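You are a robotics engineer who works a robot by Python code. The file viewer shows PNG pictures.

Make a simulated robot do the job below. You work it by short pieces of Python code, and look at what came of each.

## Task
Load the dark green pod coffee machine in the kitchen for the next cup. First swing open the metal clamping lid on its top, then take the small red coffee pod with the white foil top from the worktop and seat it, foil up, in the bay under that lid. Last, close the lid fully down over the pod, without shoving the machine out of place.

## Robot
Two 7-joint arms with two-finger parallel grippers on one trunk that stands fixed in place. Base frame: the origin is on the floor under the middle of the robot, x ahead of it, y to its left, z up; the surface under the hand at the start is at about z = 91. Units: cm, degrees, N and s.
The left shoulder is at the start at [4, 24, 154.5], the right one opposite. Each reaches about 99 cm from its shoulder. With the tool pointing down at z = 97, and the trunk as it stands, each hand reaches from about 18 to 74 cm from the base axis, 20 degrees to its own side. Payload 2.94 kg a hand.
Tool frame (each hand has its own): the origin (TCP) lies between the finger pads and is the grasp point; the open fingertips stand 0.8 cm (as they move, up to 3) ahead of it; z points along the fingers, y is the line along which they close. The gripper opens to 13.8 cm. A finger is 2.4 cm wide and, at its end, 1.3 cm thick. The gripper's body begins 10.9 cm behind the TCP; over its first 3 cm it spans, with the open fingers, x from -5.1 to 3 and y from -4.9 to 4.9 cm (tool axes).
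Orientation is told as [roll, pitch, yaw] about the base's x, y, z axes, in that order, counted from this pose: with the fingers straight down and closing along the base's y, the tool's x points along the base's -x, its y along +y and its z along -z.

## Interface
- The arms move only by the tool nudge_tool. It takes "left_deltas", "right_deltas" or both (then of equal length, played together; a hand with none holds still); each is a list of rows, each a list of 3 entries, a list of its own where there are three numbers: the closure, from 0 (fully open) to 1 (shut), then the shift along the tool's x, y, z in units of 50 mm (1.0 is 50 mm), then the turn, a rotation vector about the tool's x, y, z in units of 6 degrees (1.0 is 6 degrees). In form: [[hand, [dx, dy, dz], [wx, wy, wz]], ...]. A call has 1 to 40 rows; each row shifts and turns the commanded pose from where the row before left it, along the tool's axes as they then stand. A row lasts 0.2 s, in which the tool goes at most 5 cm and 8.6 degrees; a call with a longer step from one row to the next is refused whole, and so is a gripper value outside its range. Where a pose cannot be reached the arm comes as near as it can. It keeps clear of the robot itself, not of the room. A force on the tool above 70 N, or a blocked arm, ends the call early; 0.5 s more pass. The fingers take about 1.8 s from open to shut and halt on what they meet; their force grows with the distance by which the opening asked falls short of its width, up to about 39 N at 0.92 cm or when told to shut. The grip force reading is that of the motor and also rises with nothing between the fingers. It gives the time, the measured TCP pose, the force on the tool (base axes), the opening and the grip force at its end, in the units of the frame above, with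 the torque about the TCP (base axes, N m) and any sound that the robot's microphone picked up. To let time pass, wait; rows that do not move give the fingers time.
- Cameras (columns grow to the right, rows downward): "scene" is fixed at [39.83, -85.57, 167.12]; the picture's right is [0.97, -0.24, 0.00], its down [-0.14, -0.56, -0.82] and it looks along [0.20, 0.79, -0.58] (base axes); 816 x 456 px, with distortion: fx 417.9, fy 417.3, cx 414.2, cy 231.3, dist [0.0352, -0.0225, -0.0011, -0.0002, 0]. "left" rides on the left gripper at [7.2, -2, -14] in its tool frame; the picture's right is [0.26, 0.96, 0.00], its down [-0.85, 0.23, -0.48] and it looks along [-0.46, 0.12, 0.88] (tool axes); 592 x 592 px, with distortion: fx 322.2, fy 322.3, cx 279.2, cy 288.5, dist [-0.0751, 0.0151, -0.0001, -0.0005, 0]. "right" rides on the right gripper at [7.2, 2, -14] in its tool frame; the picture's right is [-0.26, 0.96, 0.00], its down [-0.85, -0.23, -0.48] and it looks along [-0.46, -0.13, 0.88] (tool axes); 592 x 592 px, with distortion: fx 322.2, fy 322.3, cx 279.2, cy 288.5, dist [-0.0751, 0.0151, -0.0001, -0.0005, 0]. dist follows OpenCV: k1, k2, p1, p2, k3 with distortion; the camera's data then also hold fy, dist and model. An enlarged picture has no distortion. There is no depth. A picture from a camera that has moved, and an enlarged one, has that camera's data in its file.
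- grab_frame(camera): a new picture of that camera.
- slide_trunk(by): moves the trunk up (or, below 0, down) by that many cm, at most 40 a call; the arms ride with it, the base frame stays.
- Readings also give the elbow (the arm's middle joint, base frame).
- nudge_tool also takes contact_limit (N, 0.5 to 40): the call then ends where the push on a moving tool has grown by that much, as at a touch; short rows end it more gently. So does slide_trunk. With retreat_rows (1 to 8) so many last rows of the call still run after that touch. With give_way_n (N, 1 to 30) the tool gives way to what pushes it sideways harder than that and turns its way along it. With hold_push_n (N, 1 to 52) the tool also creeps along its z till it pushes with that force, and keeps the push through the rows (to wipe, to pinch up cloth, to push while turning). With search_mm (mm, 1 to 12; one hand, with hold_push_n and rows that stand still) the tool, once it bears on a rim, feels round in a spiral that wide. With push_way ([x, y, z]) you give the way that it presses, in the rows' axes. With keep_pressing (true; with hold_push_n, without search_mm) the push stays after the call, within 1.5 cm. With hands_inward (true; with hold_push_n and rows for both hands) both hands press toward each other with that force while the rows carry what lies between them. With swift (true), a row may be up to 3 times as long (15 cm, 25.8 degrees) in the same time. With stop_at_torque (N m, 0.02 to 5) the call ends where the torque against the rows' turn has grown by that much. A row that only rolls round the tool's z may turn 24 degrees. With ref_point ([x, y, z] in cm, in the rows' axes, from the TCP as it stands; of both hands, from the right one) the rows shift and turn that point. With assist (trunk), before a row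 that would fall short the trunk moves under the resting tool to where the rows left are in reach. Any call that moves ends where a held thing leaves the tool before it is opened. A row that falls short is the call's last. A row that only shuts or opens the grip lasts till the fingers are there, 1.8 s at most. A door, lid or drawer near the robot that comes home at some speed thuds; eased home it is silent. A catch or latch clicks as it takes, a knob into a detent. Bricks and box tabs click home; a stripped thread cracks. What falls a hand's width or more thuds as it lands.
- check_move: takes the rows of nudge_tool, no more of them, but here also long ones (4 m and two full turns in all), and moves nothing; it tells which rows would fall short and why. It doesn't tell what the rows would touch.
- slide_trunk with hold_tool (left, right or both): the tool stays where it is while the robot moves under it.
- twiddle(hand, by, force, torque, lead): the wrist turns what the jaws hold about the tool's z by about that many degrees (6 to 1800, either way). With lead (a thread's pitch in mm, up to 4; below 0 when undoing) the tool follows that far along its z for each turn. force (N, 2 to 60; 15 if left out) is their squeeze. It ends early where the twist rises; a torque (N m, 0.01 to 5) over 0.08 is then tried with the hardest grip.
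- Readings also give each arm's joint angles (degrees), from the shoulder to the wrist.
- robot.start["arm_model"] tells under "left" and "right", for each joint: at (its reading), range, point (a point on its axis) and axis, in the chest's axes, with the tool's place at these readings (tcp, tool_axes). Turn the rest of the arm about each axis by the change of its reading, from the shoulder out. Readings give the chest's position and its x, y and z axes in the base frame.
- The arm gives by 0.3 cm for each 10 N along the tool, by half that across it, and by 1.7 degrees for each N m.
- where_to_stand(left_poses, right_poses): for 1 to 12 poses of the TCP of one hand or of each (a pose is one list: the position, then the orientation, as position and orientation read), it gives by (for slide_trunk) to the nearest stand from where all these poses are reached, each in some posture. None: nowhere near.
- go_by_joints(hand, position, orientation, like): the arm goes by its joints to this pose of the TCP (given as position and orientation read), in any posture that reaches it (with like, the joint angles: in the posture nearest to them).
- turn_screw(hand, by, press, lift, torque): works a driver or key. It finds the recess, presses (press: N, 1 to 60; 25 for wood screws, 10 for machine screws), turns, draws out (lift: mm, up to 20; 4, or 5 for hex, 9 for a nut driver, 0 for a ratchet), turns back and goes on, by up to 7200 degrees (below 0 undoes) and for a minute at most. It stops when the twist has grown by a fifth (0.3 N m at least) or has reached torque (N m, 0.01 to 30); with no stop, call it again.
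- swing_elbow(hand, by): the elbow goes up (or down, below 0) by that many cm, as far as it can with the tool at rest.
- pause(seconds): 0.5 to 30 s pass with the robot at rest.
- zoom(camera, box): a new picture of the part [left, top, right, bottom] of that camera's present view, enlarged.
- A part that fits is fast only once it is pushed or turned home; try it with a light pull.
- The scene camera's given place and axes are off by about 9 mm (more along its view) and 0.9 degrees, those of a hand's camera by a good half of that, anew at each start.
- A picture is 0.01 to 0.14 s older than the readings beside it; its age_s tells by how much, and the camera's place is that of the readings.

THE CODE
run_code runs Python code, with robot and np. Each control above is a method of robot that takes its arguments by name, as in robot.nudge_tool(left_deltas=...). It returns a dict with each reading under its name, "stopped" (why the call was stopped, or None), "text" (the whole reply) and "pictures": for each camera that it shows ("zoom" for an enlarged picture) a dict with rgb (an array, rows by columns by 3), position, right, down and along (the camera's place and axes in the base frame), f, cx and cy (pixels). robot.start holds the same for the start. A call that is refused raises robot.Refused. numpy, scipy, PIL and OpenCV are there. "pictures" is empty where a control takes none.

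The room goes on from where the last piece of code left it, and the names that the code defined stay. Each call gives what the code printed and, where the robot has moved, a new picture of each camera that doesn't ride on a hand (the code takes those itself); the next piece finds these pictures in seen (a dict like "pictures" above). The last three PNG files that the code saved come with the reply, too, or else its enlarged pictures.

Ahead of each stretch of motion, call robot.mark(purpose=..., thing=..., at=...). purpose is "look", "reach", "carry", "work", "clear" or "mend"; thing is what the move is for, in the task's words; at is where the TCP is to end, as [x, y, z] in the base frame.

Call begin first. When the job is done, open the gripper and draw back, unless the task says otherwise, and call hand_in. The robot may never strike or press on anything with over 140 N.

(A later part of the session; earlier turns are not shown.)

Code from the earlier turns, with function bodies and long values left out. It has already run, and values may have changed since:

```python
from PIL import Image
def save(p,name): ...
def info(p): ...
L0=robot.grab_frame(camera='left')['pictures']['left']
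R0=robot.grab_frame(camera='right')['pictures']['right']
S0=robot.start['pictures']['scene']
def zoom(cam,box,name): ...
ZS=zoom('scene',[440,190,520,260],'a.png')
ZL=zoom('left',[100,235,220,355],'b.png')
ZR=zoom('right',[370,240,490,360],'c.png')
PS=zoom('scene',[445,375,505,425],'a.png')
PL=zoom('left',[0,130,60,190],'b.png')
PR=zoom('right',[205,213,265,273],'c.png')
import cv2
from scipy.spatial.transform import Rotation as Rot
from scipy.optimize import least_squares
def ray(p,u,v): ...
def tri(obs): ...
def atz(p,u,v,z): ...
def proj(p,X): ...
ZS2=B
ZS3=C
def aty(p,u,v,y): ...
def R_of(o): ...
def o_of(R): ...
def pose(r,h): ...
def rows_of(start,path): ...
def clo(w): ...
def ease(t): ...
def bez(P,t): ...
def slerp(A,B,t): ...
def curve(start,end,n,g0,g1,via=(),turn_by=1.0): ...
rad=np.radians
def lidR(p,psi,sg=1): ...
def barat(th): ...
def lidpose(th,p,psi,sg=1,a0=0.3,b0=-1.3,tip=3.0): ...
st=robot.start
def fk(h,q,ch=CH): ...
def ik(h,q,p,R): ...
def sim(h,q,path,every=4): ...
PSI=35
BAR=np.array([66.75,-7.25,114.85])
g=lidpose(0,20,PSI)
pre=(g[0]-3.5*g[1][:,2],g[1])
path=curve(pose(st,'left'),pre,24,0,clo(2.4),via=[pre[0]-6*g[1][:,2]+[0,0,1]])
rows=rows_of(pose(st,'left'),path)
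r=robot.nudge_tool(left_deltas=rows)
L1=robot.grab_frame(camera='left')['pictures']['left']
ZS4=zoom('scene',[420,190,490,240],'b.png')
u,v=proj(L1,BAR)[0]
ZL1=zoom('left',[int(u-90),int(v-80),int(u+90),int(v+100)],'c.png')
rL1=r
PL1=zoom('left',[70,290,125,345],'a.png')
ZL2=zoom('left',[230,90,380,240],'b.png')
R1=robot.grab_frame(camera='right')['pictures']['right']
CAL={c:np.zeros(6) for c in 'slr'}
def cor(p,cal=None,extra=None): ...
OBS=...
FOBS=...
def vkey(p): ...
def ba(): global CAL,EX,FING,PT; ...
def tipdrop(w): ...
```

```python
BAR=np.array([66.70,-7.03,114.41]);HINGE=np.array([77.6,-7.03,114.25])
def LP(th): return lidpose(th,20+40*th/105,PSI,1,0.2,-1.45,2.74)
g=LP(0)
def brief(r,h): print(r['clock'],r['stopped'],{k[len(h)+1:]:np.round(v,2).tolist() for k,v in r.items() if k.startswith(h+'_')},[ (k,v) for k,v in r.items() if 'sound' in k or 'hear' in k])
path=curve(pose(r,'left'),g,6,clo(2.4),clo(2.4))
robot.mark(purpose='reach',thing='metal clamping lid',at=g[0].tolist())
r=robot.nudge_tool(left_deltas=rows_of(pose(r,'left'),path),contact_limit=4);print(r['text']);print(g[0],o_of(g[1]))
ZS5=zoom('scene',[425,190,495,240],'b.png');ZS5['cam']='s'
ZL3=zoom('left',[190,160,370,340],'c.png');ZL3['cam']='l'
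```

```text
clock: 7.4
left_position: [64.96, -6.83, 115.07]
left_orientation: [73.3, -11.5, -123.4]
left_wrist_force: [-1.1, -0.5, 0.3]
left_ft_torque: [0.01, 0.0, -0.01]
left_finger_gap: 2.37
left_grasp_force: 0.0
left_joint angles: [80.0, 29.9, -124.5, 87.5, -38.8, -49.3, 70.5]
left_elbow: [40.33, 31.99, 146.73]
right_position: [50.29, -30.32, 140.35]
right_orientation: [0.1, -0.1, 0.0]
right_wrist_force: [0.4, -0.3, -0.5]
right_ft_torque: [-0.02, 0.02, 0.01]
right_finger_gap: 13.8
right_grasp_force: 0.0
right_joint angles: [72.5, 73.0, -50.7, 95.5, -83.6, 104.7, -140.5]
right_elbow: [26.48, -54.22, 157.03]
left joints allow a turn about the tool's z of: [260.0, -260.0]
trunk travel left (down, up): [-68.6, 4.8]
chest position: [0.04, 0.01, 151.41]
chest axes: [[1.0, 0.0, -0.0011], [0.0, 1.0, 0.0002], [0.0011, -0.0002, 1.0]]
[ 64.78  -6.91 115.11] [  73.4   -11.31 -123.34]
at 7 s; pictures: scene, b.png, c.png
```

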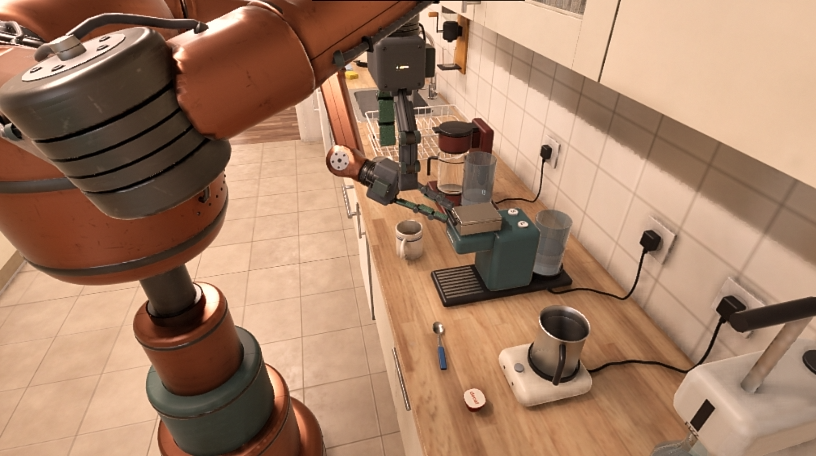

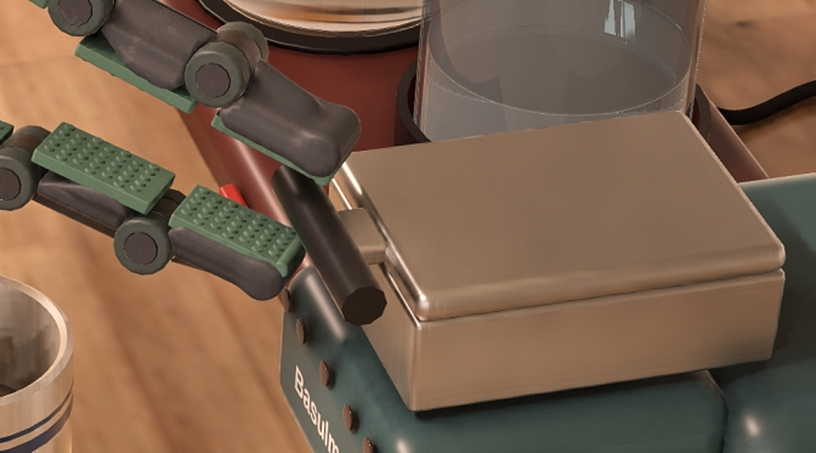

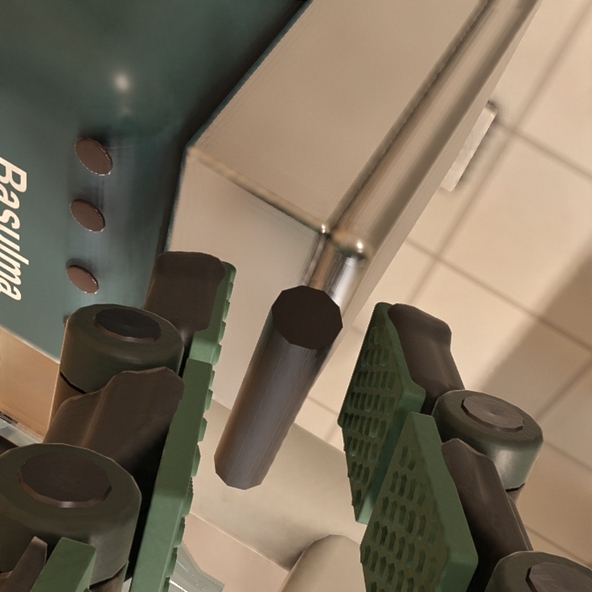

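```python
GW=clo(0.85)
robot.mark(purpose='reach',thing='metal clamping lid',at=g[0].tolist())
r=robot.nudge_tool(left_deltas=rows_of(pose(r,'left'),[(GW,*g),(GW,*g),(GW,*g)]));brief(r,'left');print(g[0])
ZS5=zoom('scene',[425,190,495,240],'b.png');ZS5['cam']='s'
ZL3=zoom('left',[190,160,370,340],'c.png');ZL3['cam']='l'
```

```text
8.3 None {'position': [64.83, -6.91, 115.17], 'orientation': [73.3, -11.5, -123.3], 'wrist_force': [0.9, -0.8, 1.6], 'mean force': [0.79, 0.45, 0.09], 'ft_torque': [0.03, -0.03, 0.01], 'finger_gap': 1.21, 'grasp_force': 12.7, 'joint angles': [80.0, 29.9, -124.4, 87.8, -38.6, -49.4, 70.2], 'elbow': [40.48, 32.18, 146.95]} []
[ 64.78  -6.91 115.11]
at 8 s; pictures: scene, b.png, c.png
```

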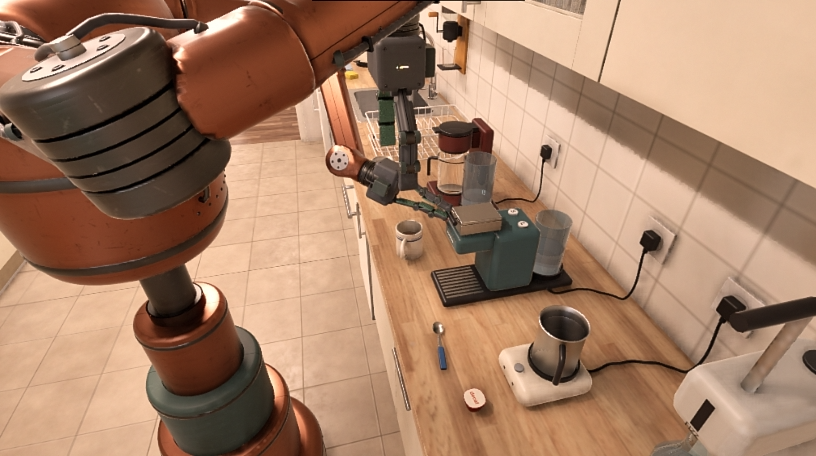

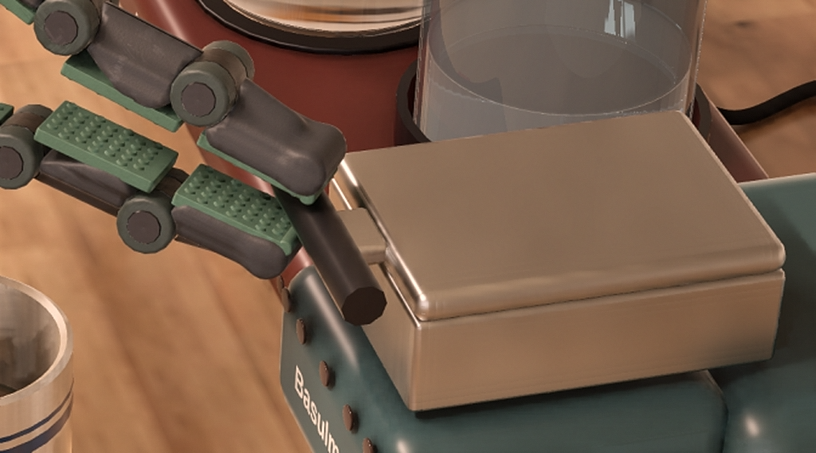

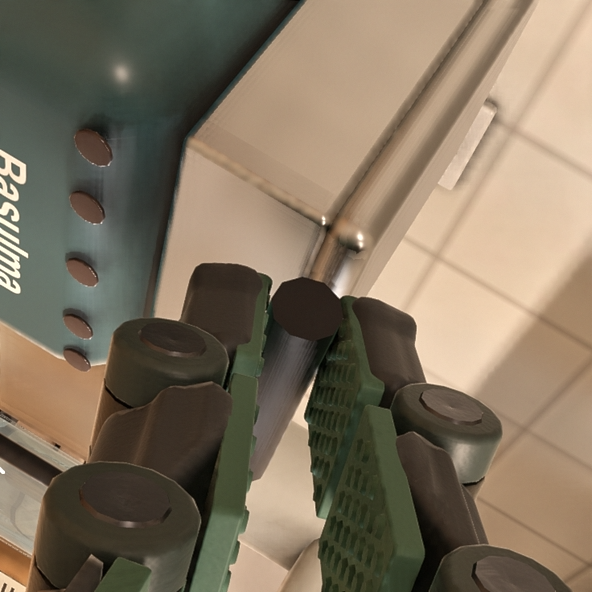

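```python
path=[(GW,*LP(th)) for th in np.linspace(0,50,21)[1:]]
robot.mark(purpose='work',thing='metal clamping lid',at=LP(100)[0].tolist())
r=robot.nudge_tool(left_deltas=rows_of(pose(r,'left'),path),contact_limit=14);print(r['text']);print(LP(50)[0],o_of(LP(50)[1]))
ZS6=zoom('scene',[420,160,540,250],'b.png');ZS6['cam']='s'
ZL4=zoom('left',[190,160,370,340],'c.png');ZL4['cam']='l'
L2=robot.grab_frame(camera='left')['pictures']['left']; save(L2,'a.png');L2['cam']='l';rL2=r
```

```text
clock: 12.8
left_position: [68.86, -6.92, 124.1]
left_orientation: [56.2, -20.9, -118.3]
left_wrist_force: [-2.8, 2.9, 1.1]
left_ft_torque: [0.0, 0.01, 0.01]
left_finger_gap: 1.21
left_grasp_force: 12.6
left_joint angles: [94.8, 36.8, -121.9, 91.3, -20.4, -22.5, 72.1]
left_elbow: [40.63, 33.23, 158.15]
right_position: [50.19, -30.21, 140.35]
right_orientation: [0.1, -0.1, 0.0]
right_wrist_force: [0.2, 0.4, 0.0]
right_ft_torque: [0.02, 0.02, 0.01]
right_finger_gap: 13.8
right_grasp_force: 0.1
right_joint angles: [72.5, 73.0, -50.8, 95.6, -83.6, 104.7, -140.4]
right_elbow: [26.48, -54.22, 157.03]
left joints allow a turn about the tool's z of: [290.0, -250.0]
trunk travel left (down, up): [-68.6, 4.8]
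chest position: [-0.01, 0.05, 151.42]
chest axes: [[1.0, 0.0, -0.0007], [0.0, 1.0, -0.0002], [0.0007, 0.0002, 1.0]]
[ 69.13  -6.91 123.99] [  56.4   -21.18 -118.54]
at 13 s; pictures: scene, b.png, c.png, a.png
```

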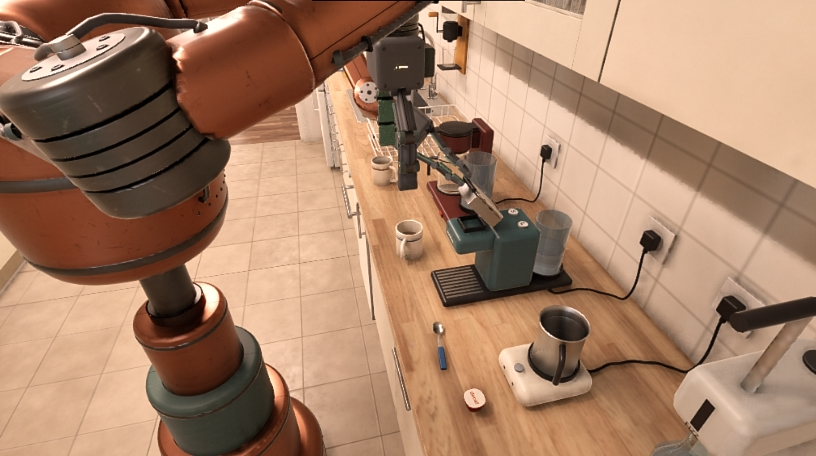

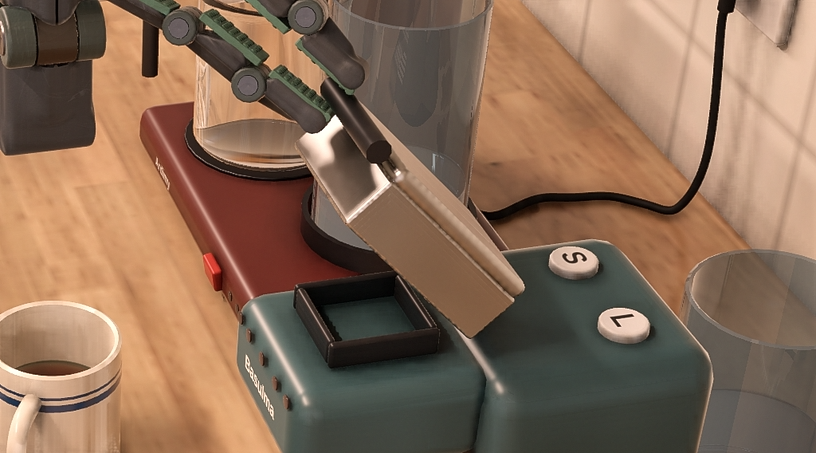

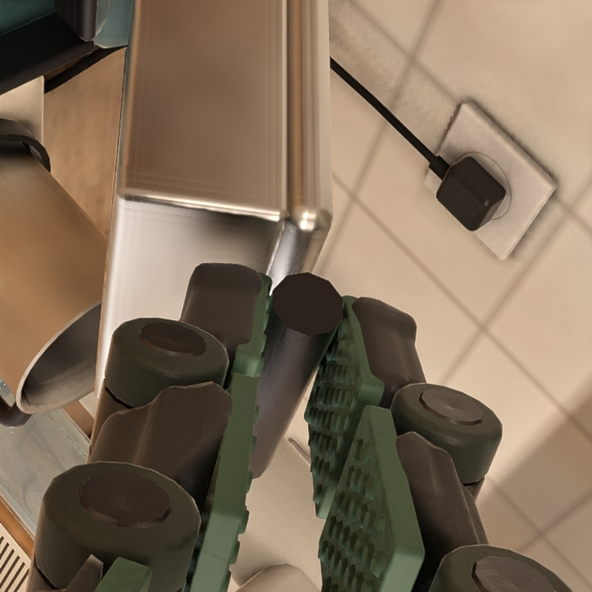

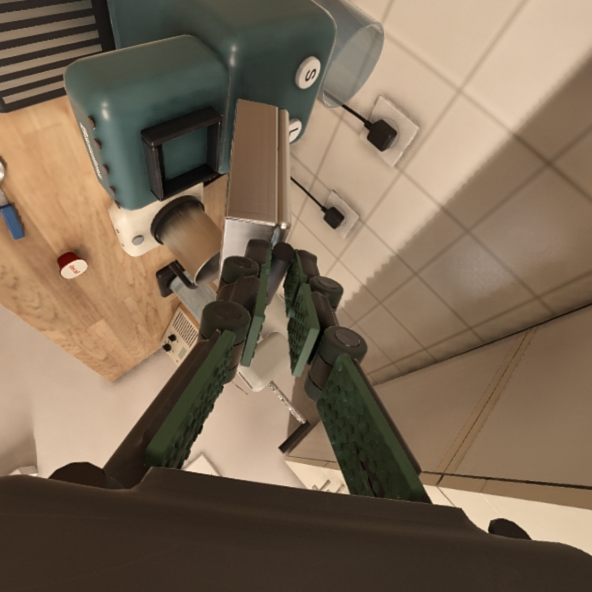

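```python
r=robot.pause(seconds=1.0);brief(r,'left')
print('S,L',proj(cor(ZS6),[PT['S'],PT['L']]))
ZB1=zoom('left',[120,85,250,215],'a.png');ZB1['cam']='l'
ZB2=zoom('scene',[450,200,510,240],'b.png');ZB2['cam']='s'
ZC=zoom('left',[360,300,592,532],'c.png');ZC['cam']='l'
print('cab corner',tri([(cor(L1),481,392),(cor(L2),443,474)]),tri([(cor(L1),481,392),(cor(L2),443,474),(cor(S0),599,82)]))
print('cab wall',tri([(cor(L1),501,250),(cor(L2),531,329)]))
print('bar R',aty(cor(ZS6),379,152,-13.03),barat(50))
```

```text
13.8 None {'position': [68.87, -6.92, 124.1], 'orientation': [56.2, -20.9, -118.3], 'wrist_force': [-2.0, 2.7, 0.4], 'mean force': [-1.85, 2.18, 1.14], 'ft_torque': [0.01, 0.05, 0.02], 'finger_gap': 1.21, 'grasp_force': 12.3, 'joint angles': [94.8, 36.9, -121.9, 91.3, -20.4, -22.6, 72.1], 'elbow': [40.63, 33.23, 158.15]} []
S,L [[573.7  259.56]
 [624.57 321.86]]
cab corner (array([ 81.1 , -33.47, 150.84]), array([0.67, 0.67])) (array([ 80.17, -31.79, 149.62]), array([0.7 , 0.68, 0.12]))
cab wall (array([115.03, -35.25, 151.78]), array([0.29, 0.29]))
bar R [ 70.48 -13.03 122.49] [ 70.72  -7.03 122.7 ]
at 14 s; pictures: scene, a.png, b.png, c.png
```

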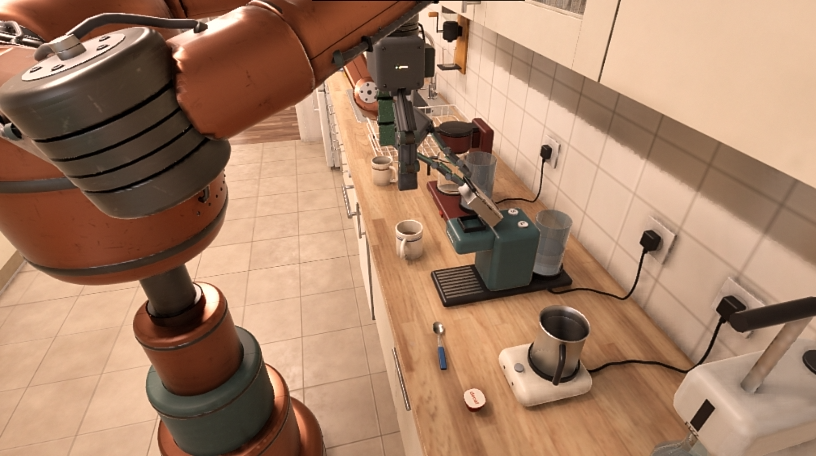

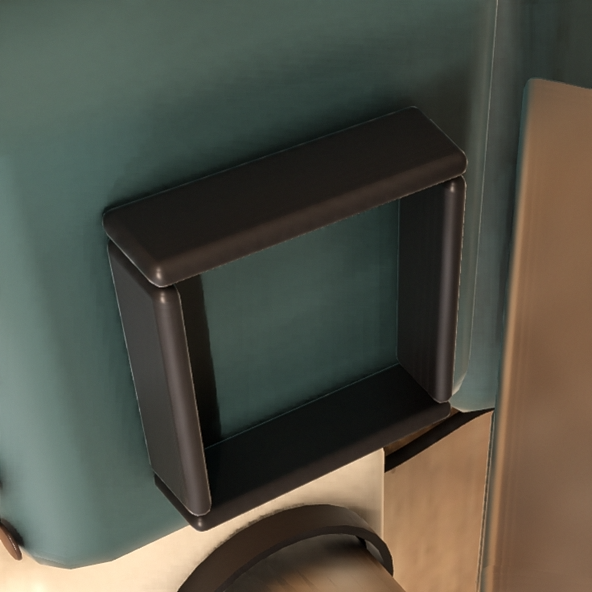

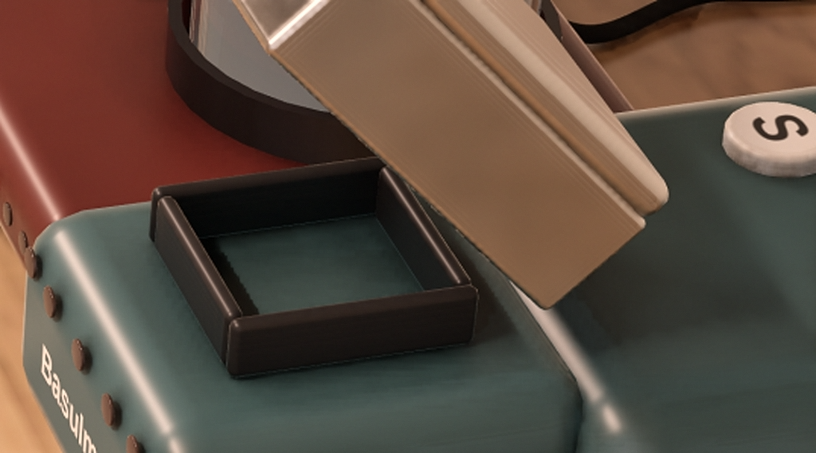

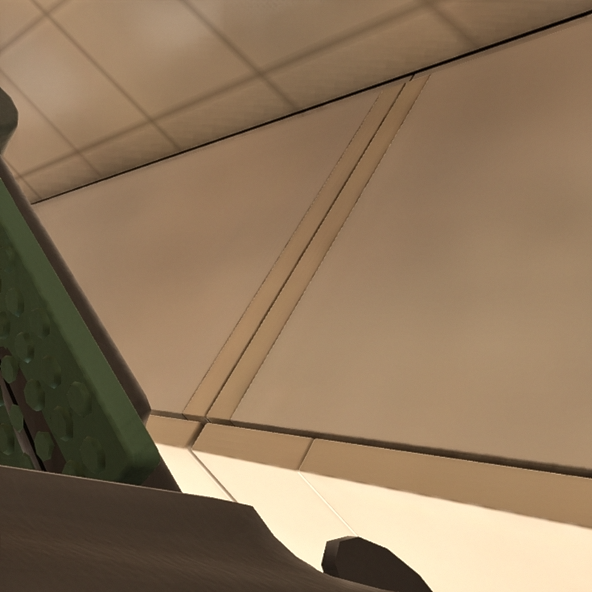

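```python
ZC2=zoom('scene',[440,0,640,112],'a.png');ZC2['cam']='s'
print('cab corner',tri([(cor(L1),481,392),(cor(ZC),191,448),(cor(S0),599,82)]))
def atx(p,u,v,x):
    o,d=ray(p,u,v);return o+d*(x-o[0])/d[0]
print('handle',atx(cor(S0),464,12,77),'L1 thing',atx(cor(L1),565,410,80))
def LP2(th):
    if th<=50: return lidpose(th,20+40*th/105,PSI,1,0.2-0.13*th/50,-1.45,2.74)
    s=(th-50)/45
    return lidpose(th,39.05+(75-39.05)*s,PSI,1,0.07-0.10*s,-1.45,2.74)
path=[(GW,*LP2(th)) for th in np.linspace(50,95,19)]
print(robot.check_move(left_deltas=rows_of(pose(r,'left'),path))['text']);sim('left',r['left_joint angles'],path,2)
print(LP2(48.3)[0])
```

```text
cab corner (array([ 79.63, -32.31, 149.96]), array([0.14, 0.21, 0.29]))
handle [ 77.    18.63 151.93] L1 thing [ 80.   -25.44 157.79]
every row is in reach
1 [  95.   37. -121.   90.  -20.  -19.   73.] tcp [ 69.4  -6.9 124.4] elb [ 40.  33. 158.] wr [ 54.   8. 138.]
3 [  96.   37. -121.   87.  -17.  -13.   73.] tcp [ 70.3  -6.9 125.1] elb [ 40.  33. 159.] wr [ 55.   8. 140.]
5 [  98.   36. -122.   84.  -13.   -6.   74.] tcp [ 71.3  -6.9 125.7] elb [ 40.  32. 160.] wr [ 57.   8. 142.]
7 [  99.   35. -122.   80.  -10.    1.   75.] tcp [ 72.2  -6.9 126.1] elb [ 40.  32. 160.] wr [ 60.   8. 143.]
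9 [ 100.   34. -123.   75.   -7.    8.   76.] tcp [ 73.3  -6.9 126.6] elb [ 41.  31. 161.] wr [ 62.   8. 144.]
11 [ 100.   32. -124.   70.   -5.   15.   77.] tcp [ 74.3  -6.9 126.9] elb [ 41.  29. 161.] wr [ 64.   8. 145.]
13 [ 100.   29. -126.   63.   -2.   23.   78.] tcp [ 75.4  -6.9 127.1] elb [ 41.  28. 160.] wr [ 66.   8. 146.]
15 [ 100.   26. -128.   55.    1.   31.   79.] tcp [ 76.5  -6.9 127.3] elb [ 41.  26. 159.] wr [ 69.   8. 147.]
17 [  98.   22. -130.   45.    4.   41.   81.] tcp [ 77.6  -6.9 127.3] elb [ 42.  24. 157.] wr [ 71.   8. 147.]
18 [  97.   20. -132.   38.    6.   46.   82.] tcp [ 78.1  -6.9 127.3] elb [ 42.  23. 156.] wr [ 73.   8. 148.]
[ 68.77  -6.91 123.84]
at 14 s; pictures: scene, a.png
```

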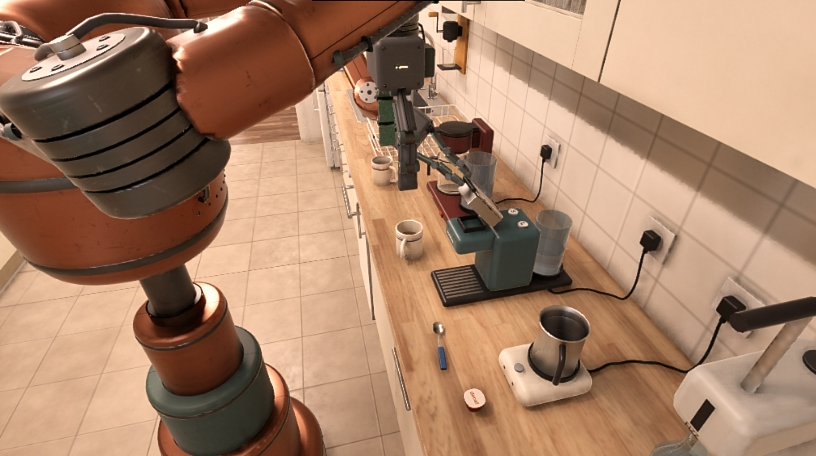

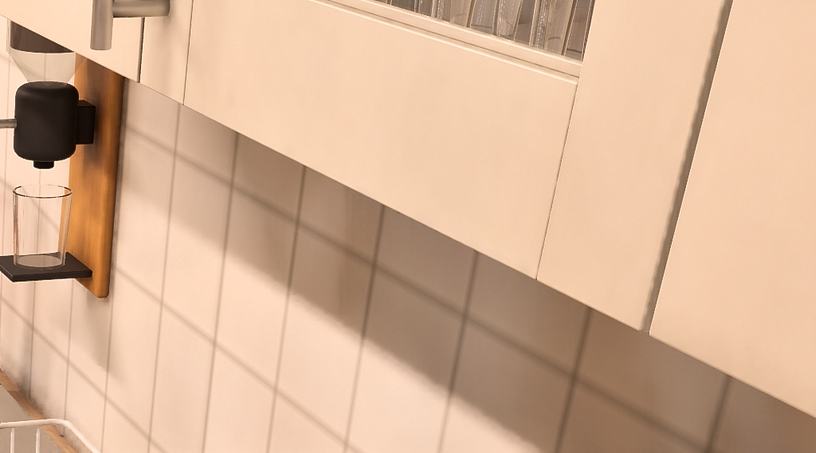

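```python
robot.mark(purpose='work',thing='metal clamping lid',at=LP2(95)[0].tolist())
r=robot.nudge_tool(left_deltas=rows_of(pose(r,'left'),path),contact_limit=7);print(r['text']);print(LP2(95)[0],o_of(LP2(95)[1]))
ZS7=zoom('scene',[430,150,560,245],'b.png');ZS7['cam']='s'
ZL5=zoom('left',[190,160,370,340],'c.png');ZL5['cam']='l'
L3=robot.grab_frame(camera='left')['pictures']['left']; save(L3,'a.png');L3['cam']='l';rL3=r
```

```text
clock: 18.7
left_position: [78.02, -6.98, 127.48]
left_orientation: [18.3, -33.7, -100.3]
left_wrist_force: [-1.6, 0.8, 4.4]
left_ft_torque: [0.0, 0.08, 0.03]
left_finger_gap: 1.21
left_grasp_force: 12.5
left_joint angles: [96.0, 20.5, -127.4, 37.5, 0.0, 46.4, 84.1]
left_elbow: [41.53, 23.18, 155.42]
right_position: [50.19, -30.24, 140.34]
right_orientation: [0.1, -0.1, 0.0]
right_wrist_force: [0.7, 0.5, 1.4]
right_ft_torque: [-0.01, -0.01, 0.01]
right_finger_gap: 13.8
right_grasp_force: 0.1
right_joint angles: [72.6, 73.0, -50.7, 95.5, -83.5, 104.8, -140.4]
right_elbow: [26.43, -54.41, 156.8]
left joints allow a turn about the tool's z of: [260.0, -100.0]
trunk travel left (down, up): [-68.6, 4.8]
chest position: [0.01, -0.09, 151.38]
chest axes: [[1.0, 0.0001, -0.0006], [-0.0001, 1.0, 0.0002], [0.0006, -0.0002, 1.0]]
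[ 78.12  -6.91 127.29] [  18.11  -33.64 -100.27]
at 19 s; pictures: scene, b.png, c.png, a.png
```

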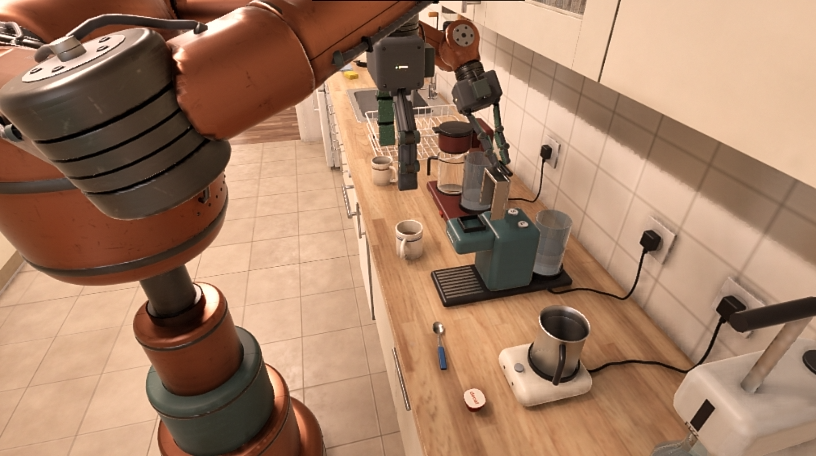

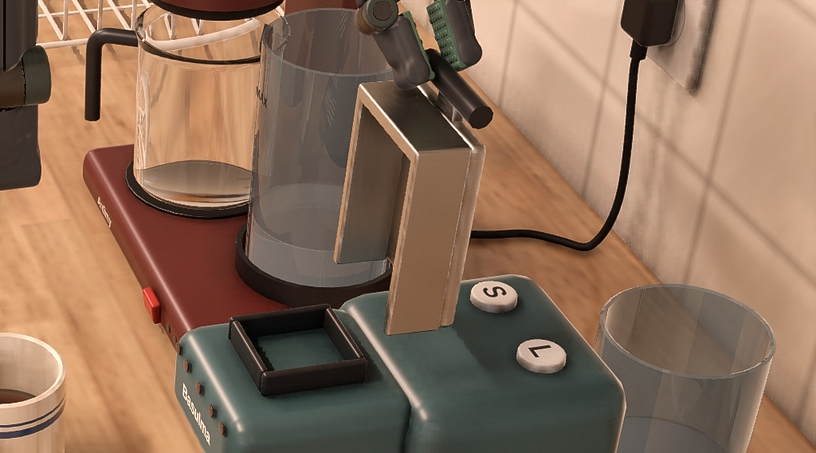

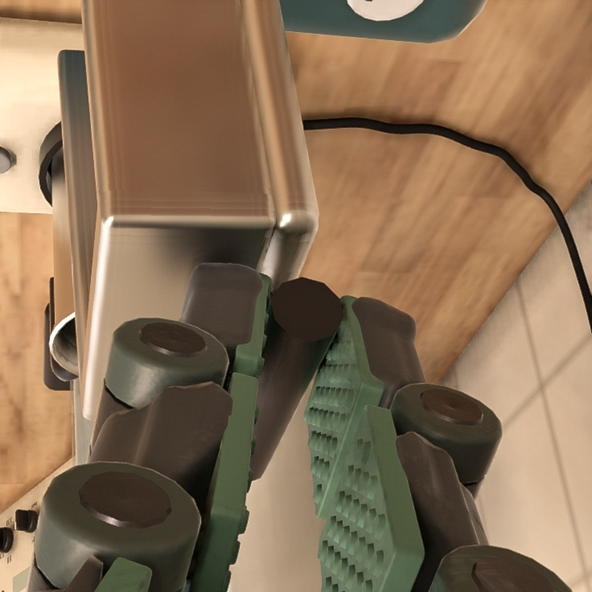

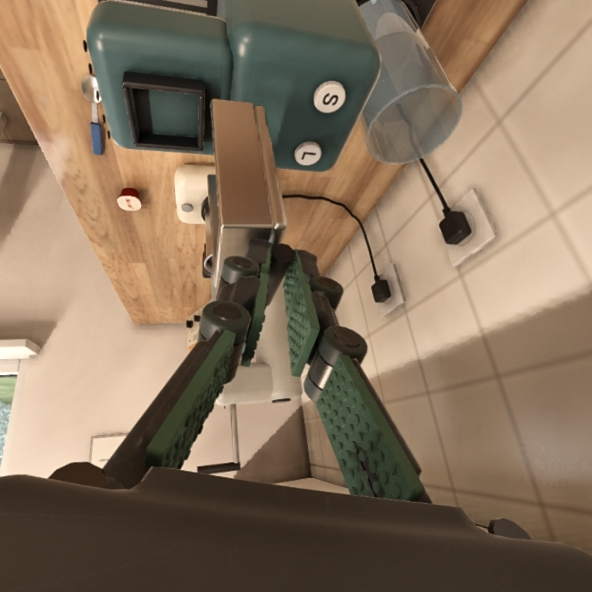

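```python
ZB3=zoom('left',[110,55,225,170],'a.png');ZB3['cam']='l'
ZB4=zoom('scene',[452,205,496,240],'b.png');ZB4['cam']='s'
PL3=zoom('left',[105,175,155,225],'c.png');PL3['cam']='l'
def foil(p,seed):
    im=p['rgb'].astype(int)
    red=(im[...,0]>1.9*im[...,1]).astype(np.uint8)
    n,lab=cv2.connectedComponents(1-cv2.dilate(red,np.ones((2,2),np.uint8)),connectivity=4)
    m=(lab==lab[seed[1],seed[0]]).astype(np.uint8)
    c=max(cv2.findContours(m,cv2.RETR_EXTERNAL,cv2.CHAIN_APPROX_NONE)[0],key=len)[:,0]
    return c
for p,s in [(PS,(450,180)),(PL,(230,230)),(PL1,(380,220))]:
    c=foil(p,s);X=np.array([atz(cor(p),u,v,93.85) for u,v in c[::3]])[:,:2]
    w=[np.ptp(X@[np.cos(rad(a)),np.sin(rad(a))]) for a in range(0,180,10)]
    cen=(X.max(0)+X.min(0))/2;d=X-cen;a=np.arctan2(d[:,1],d[:,0]);rr=np.linalg.norm(d,axis=1)
    k=np.linalg.lstsq(np.c_[np.ones(len(a)),np.cos(4*a),np.sin(4*a),np.cos(2*a),np.sin(2*a)],rr,rcond=None)[0]
    print(cen,np.array(w),k,'flat normal',np.degrees(np.arctan2(-k[2],-k[1]))/4)
```

```text
[ 62.08 -42.51] [3.94 3.96 4.05 4.15 4.22 4.2  4.22 4.15 4.06 3.96 3.96 4.04 4.16 4.23 4.2  4.22 4.13 4.03] [ 2.03 -0.07 -0.02 -0.    0.  ] flat normal 4.71460502761457
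[ 62.12 -42.53] [3.99 4.   4.09 4.19 4.26 4.23 4.27 4.18 4.09 3.99 4.   4.09 4.2  4.26 4.23 4.27 4.19 4.08] [ 2.05 -0.07 -0.02  0.    0.  ] flat normal 4.5816005228568235
[ 62.08 -46.  ] [11.78 11.43 11.64 14.32 18.82 22.75 25.99 28.44 30.03 30.7  30.44 29.26 27.18 24.28 20.65 16.38 12.66 11.77] [ 7.41  1.67  0.38 -3.31 -0.42] flat normal -41.75313029609242
at 19 s; pictures: a.png, b.png, c.png
```

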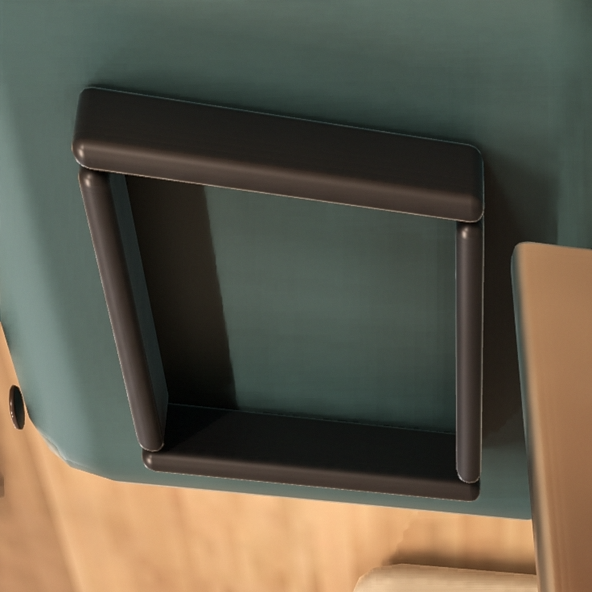

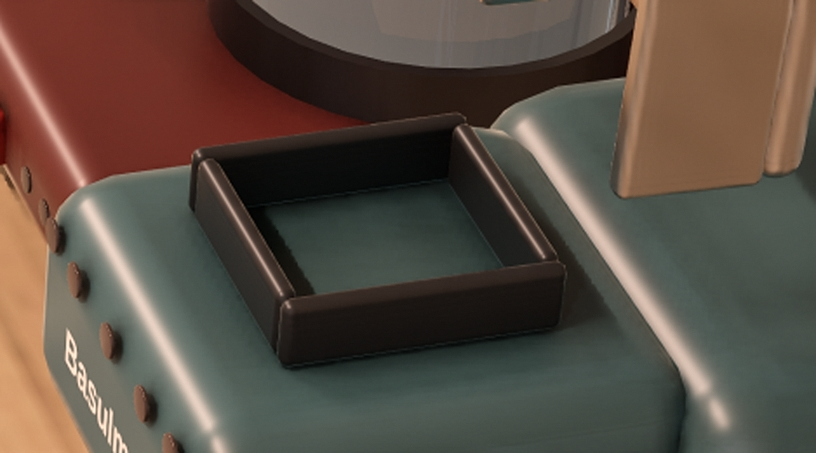

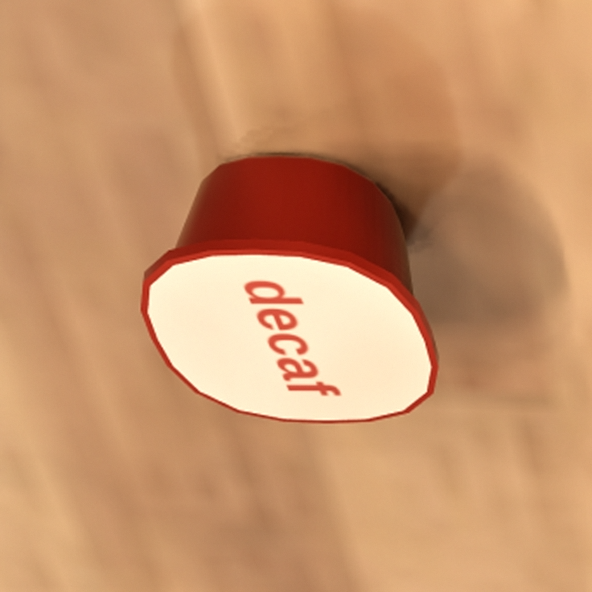

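```python
OBS['pod'].append((PL3,289,337))
OBS['bayFL']=[(ZB3,92,168),(ZB4,205,158),(ZB1,167,287)]
OBS['bayBL']=[(ZB3,468,221),(ZB4,461,122),(ZB1,458,178)]
OBS['bayFR']=[(ZB3,150,451),(ZB4,287,297),(ZB1,201,516)]
OBS['bayBR']=[(ZB3,468,483),(ZB4,552,260),(ZB1,445,403)]
ba()
BAYC=np.mean([PT[k] for k in ('bayFL','bayBL','bayFR','bayBR')],0);print('bay',BAYC)
print('floor',aty(cor(ZB4),290,366,BAYC[1]-2.8),aty(cor(ZB4),448,178,BAYC[1]+2.4))
from PIL import ImageDraw
def sq(c,h,z,yaw=4.7):
    a=np.linspace(0,2*np.pi,60);rr=h*(1.04-0.04*np.cos(4*(a-rad(yaw))))
    return np.c_[c[0]+rr*np.cos(a),c[1]+rr*np.sin(a),np.full(60,z)]
def over(p,curves,name):
    im=Image.fromarray(p['rgb']);d=ImageDraw.Draw(im)
    for c in curves: d.line([tuple(x) for x in proj(cor(p,extra=EX.get(vkey(p))),c)],fill=(0,255,255),width=1)
    im.save(name)
P=PT['pod']
cs=[sq(P,2.1,P[2]),sq(P,2.1,P[2]-0.25),sq(P,1.6,P[2]-2.7)]
over(PL1,cs,'a.png');over(PS,cs,'b.png');over(PL3,cs,'c.png')
```

```text
finger s [ 0.24 -0.7 ]
finger s [0.98 3.35]
finger s [-1.34 -0.74]
finger l [1.21 0.97]
finger l [0.21 0.09]
finger l [ 0.35 -1.15]
{'s': array([-0.25,  0.23, -0.36, -0.17, -0.09, -0.11]), 'l': array([-0.09, -0.03,  0.22,  0.21,  0.45,  0.08]), 'r': array([ 0.07, -0.  , -0.22,  0.02,  0.1 ,  0.06])} [1.18 0.07 2.74] 8.656507258275687
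pod [ 62.09 -42.5   93.86]
S [ 83.74  -7.16 111.41]
L [ 83.76 -12.76 111.42]
barL [ 66.71  -7.01 114.4 ]
barR [ 66.68 -13.01 114.42]
hFLb [ 68.02  -6.54 111.29]
d1 [ 66.93  -6.54 110.21]
d2 [ 66.9   -8.04 110.21]
d3 [ 66.88 -10.03 110.22]
d4 [ 66.92 -12.01 110.19]
d5 [ 66.96 -13.53 110.18]
seamBL [ 77.61  -6.45 113.99]
seamFL [ 67.99  -6.5  113.92]
bayFL [ 69.38  -7.68 112.31]
bayBL [ 74.35  -7.65 112.33]
bayFR [ 69.34 -12.28 112.32]
bayBR [ 74.36 -12.27 112.32]
bay [ 71.86  -9.97 112.32]
floor [ 69.32 -12.77 111.16] [ 74.27  -7.57 111.04]
at 19 s; pictures: a.png, b.png, c.png
```

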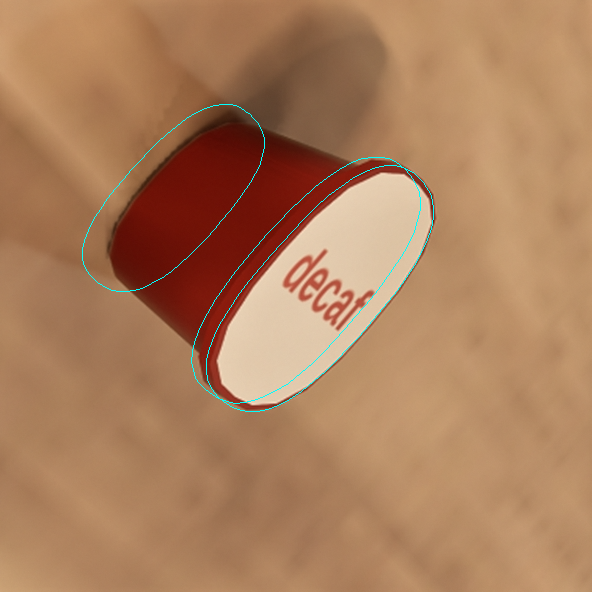

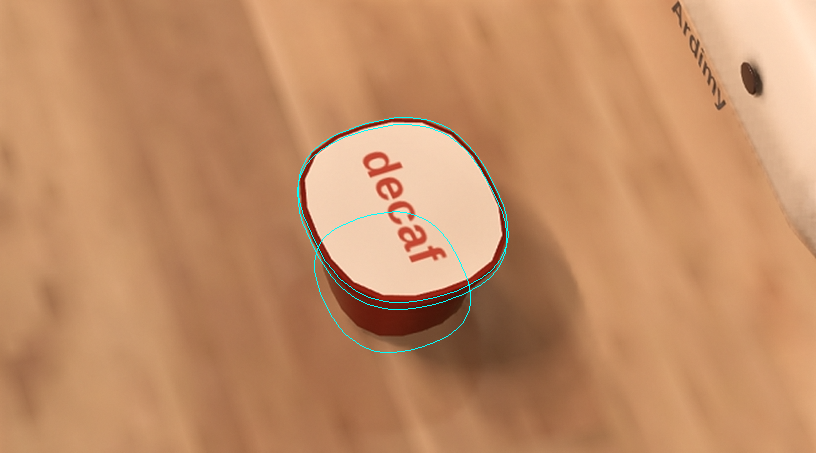

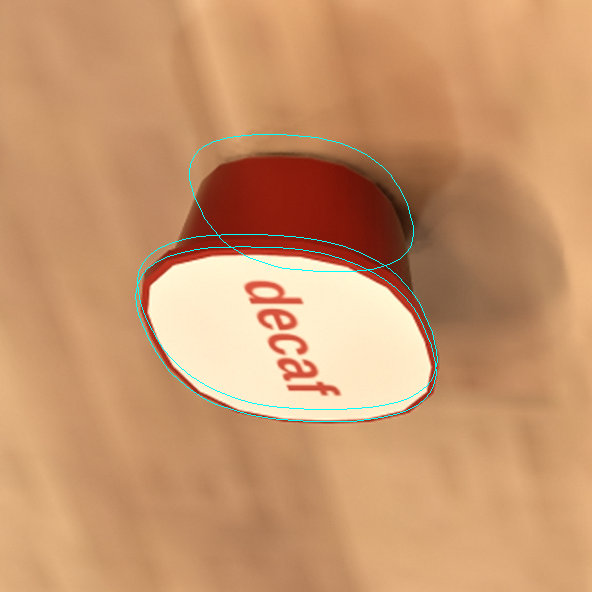

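```python
def fit_pod():
    pts=[]
    for p in (PL1,PS,PL3,PL):
        im=p['rgb'].astype(int);red=((im[...,0]>2.6*im[...,1])&(im[...,0]>50)).astype(np.uint8)
        red=cv2.morphologyEx(red,cv2.MORPH_OPEN,np.ones((2,2),np.uint8))
        n,lab,stt,_=cv2.connectedComponentsWithStats(red);k=1+np.argmax(stt[1:,4])
        pts.append((p,cv2.convexHull(np.argwhere(lab==k)[:,::-1].astype(np.int32))[:,0]))
    def f(x):
        res=[]
        for p,h in pts:
            q=cor(p,extra=EX.get(vkey(p)));dn=proj(q,P-[0,0,2])[0]-proj(q,P)[0];a=np.arctan2(dn[1],dn[0])+np.linspace(-1.6,1.6,21);D=np.c_[np.cos(a),np.sin(a)]
            U=proj(q,np.vstack([sq(P,x[0],P[2]-0.03),sq(P,x[0],P[2]-0.2),sq(P,x[1],P[2]-x[2])]))
            res+=list((U@D.T).max(0)-(h@D.T).max(0))
        return res
    s=least_squares(f,[2.1,1.5,2.5],loss='soft_l1');print(s.x,np.std(s.fun))
fit_pod()
AL=22
def podpose(top,yaw,depth=0.90):
    R=R_of([0,-AL,yaw])
    # rim contact at tool x=+0.3; lowest finger corner 'depth' under the pod's top
    back=(depth-0.9*np.sin(rad(AL)))/np.cos(rad(AL))
    return np.array(top)-R@[0.3,0,2.64-back],R
gp=podpose(P,4.7);print(gp[0],gp[1][:,2])
pp=podpose([71.86,-9.99,113.55],0)
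pre=(gp[0]+[-0.6,0,4],gp[1])
p1=curve(pose(r,'right'),pre,16,0,clo(6.2),via=[pre[0]+[-2,0,14]])
p2=curve(gp,(pp[0]+[0,0,3],pp[1]),20,0.7,0.7,via=[gp[0]+[-2,0,26],pp[0]+[-8,-8,11]])
path=p1+[(clo(6.2),*gp)]+p2+[(0.7,*pp)]
print(robot.check_move(right_deltas=rows_of(pose(r,'right'),path))['text']);sim('right',r['right_joint angles'],path,2)
print(max(np.linalg.norm(x[1]) for x in rows_of(pose(r,'right'),path))*5)
```

```text
[2.05 1.38 2.45] 2.0501557959028713
[ 61.61 -42.54  95.86] [ 0.37  0.03 -0.93]
every row is in reach
1 [  70.   74.  -51.   96.  -85.  102. -142.] tcp [ 50.9 -31.3 138.1] elb [ 26. -55. 156.] wr [ 50. -31. 164.]
3 [  64.   75.  -52.   95.  -90.   94. -147.] tcp [ 52.8 -33.8 132.4] elb [ 25. -56. 154.] wr [ 51. -34. 158.]
5 [  56.   75.  -54.   92.  -95.   83. -152.] tcp [ 55.1 -36.8 124.8] elb [ 23. -57. 151.] wr [ 52. -37. 150.]
7 [  50.   73.  -55.   87. -100.   72. -157.] tcp [ 57.3 -39.5 117. ] elb [ 23. -57. 148.] wr [ 52. -40. 142.]
9 [  44.   69.  -56.   82. -104.   61. -161.] tcp [ 59.1 -41.3 110. ] elb [ 22. -56. 144.] wr [ 52. -42. 135.]
11 [  41.   66.  -57.   76. -106.   53. -165.] tcp [ 60.2 -42.2 104.5] elb [ 22. -56. 141.] wr [ 52. -43. 129.]
13 [  39.   63.  -57.   72. -108.   47. -167.] tcp [ 60.8 -42.5 101.1] elb [ 22. -55. 139.] wr [ 52. -43. 125.]
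15 [  38.   62.  -57.   71. -109.   45. -167.] tcp [ 61.  -42.5  99.9] elb [ 22. -55. 139.] wr [ 51. -43. 124.]
17 [  37.   58.  -58.   65. -108.   42. -170.] tcp [ 61.6 -42.5  96.4] elb [ 23. -53. 137.] wr [ 52. -43. 120.]
19 [  38.   62.  -57.   71. -109.   46. -166.] tcp [ 61.3 -42.3 100.4] elb [ 22. -54. 139.] wr [ 52. -43. 124.]
21 [  41.   67.  -56.   80. -109.   51. -160.] tcp [ 61.1 -40.9 106.5] elb [ 22. -56. 142.] wr [ 51. -42. 130.]
23 [  46.   69.  -55.   87. -110.   59. -153.] tcp [ 61.3 -37.6 113. ] elb [ 23. -56. 145.] wr [ 52. -38. 137.]
25 [  53.   67.  -55.   91. -111.   67. -146.] tcp [ 62.1 -32.4 118.1] elb [ 26. -55. 146.] wr [ 52. -33. 142.]
27 [  59.   60.  -55.   91. -113.   74. -140.] tcp [ 63.6 -26.  121.2] elb [ 30. -51. 147.] wr [ 54. -26. 145.]
29 [  64.   52.  -57.   87. -116.   77. -135.] tcp [ 65.7 -19.8 122.1] elb [ 34. -47. 146.] wr [ 56. -20. 146.]
31 [  67.   44.  -58.   80. -118.   78. -134.] tcp [ 67.9 -14.8 121.3] elb [ 36. -42. 146.] wr [ 58. -15. 145.]
33 [  68.   38.  -59.   73. -120.   77. -134.] tcp [ 70.  -11.6 119.9] elb [ 38. -38. 145.] wr [ 60. -12. 144.]
35 [  69.   35.  -60.   68. -121.   75. -135.] tcp [ 71.2 -10.2 118.7] elb [ 39. -36. 144.] wr [ 62. -10. 143.]
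37 [  67.   33.  -60.   66. -122.   73. -135.] tcp [ 71.4 -10.  115.5] elb [ 38. -36. 143.] wr [ 62. -10. 139.]
4.368097980188809
at 19 s; pictures: scene
```

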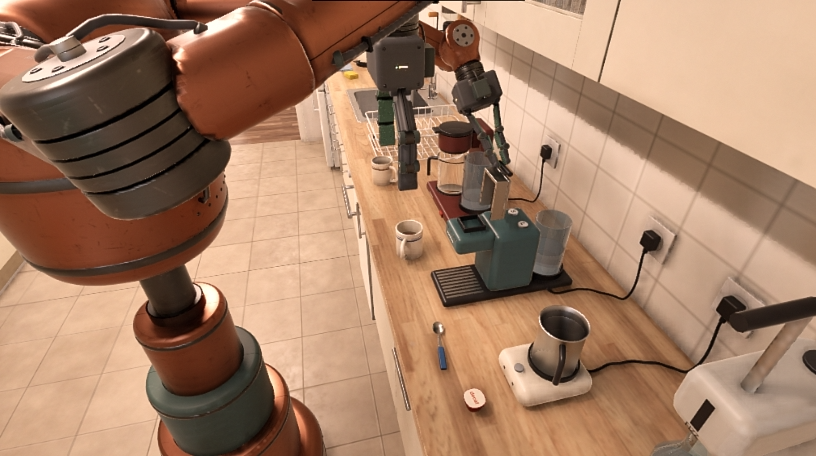

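```python
gp=podpose(P,4.7,0.85)
pre=(gp[0]+[-0.4,0,3],gp[1])
p1=curve(pose(r,'right'),pre,18,0,clo(6.0),via=[pre[0]+[-2,0,14]])
robot.mark(purpose='reach',thing='small red coffee pod',at=gp[0].tolist())
r=robot.nudge_tool(right_deltas=rows_of(pose(r,'right'),p1));brief(r,'right');brief(r,'left');print(pre[0]);rR2=r
R2=robot.grab_frame(camera='right')['pictures']['right'];R2['cam']='r'
u,v=proj(R2,P)[0];print(u,v)
ZR2=zoom('right',[int(u-100),int(v-80),int(u+100),int(v+120)],'a.png');ZR2['cam']='r'
ZS8=zoom('scene',[425,345,525,425],'b.png');ZS8['cam']='s'
PL4=zoom('left',[85,165,175,255],'c.png');PL4['cam']='l'
```

```text
22.7 None {'position': [61.04, -42.76, 98.85], 'orientation': [0.1, -22.0, 4.6], 'wrist_force': [0.5, -0.5, 0.5], 'ft_torque': [-0.01, 0.01, 0.0], 'finger_gap': 6.0, 'grasp_force': 0.0, 'joint angles': [37.4, 61.1, -57.2, 69.6, -108.3, 44.2, -168.3], 'elbow': [22.3, -54.22, 138.12]} []
22.7 None {'position': [78.04, -6.98, 127.48], 'orientation': [18.3, -33.7, -100.3], 'wrist_force': [-0.1, 0.0, 4.2], 'ft_torque': [-0.02, 0.08, -0.05], 'finger_gap': 1.21, 'grasp_force': 12.6, 'joint angles': [96.0, 20.5, -127.4, 37.4, 0.0, 46.4, 84.1], 'elbow': [41.53, 23.18, 155.42]} []
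[ 61.19 -42.55  98.91]
277.4612857585506 236.7816299058269
at 23 s; pictures: scene, a.png, b.png, c.png
```

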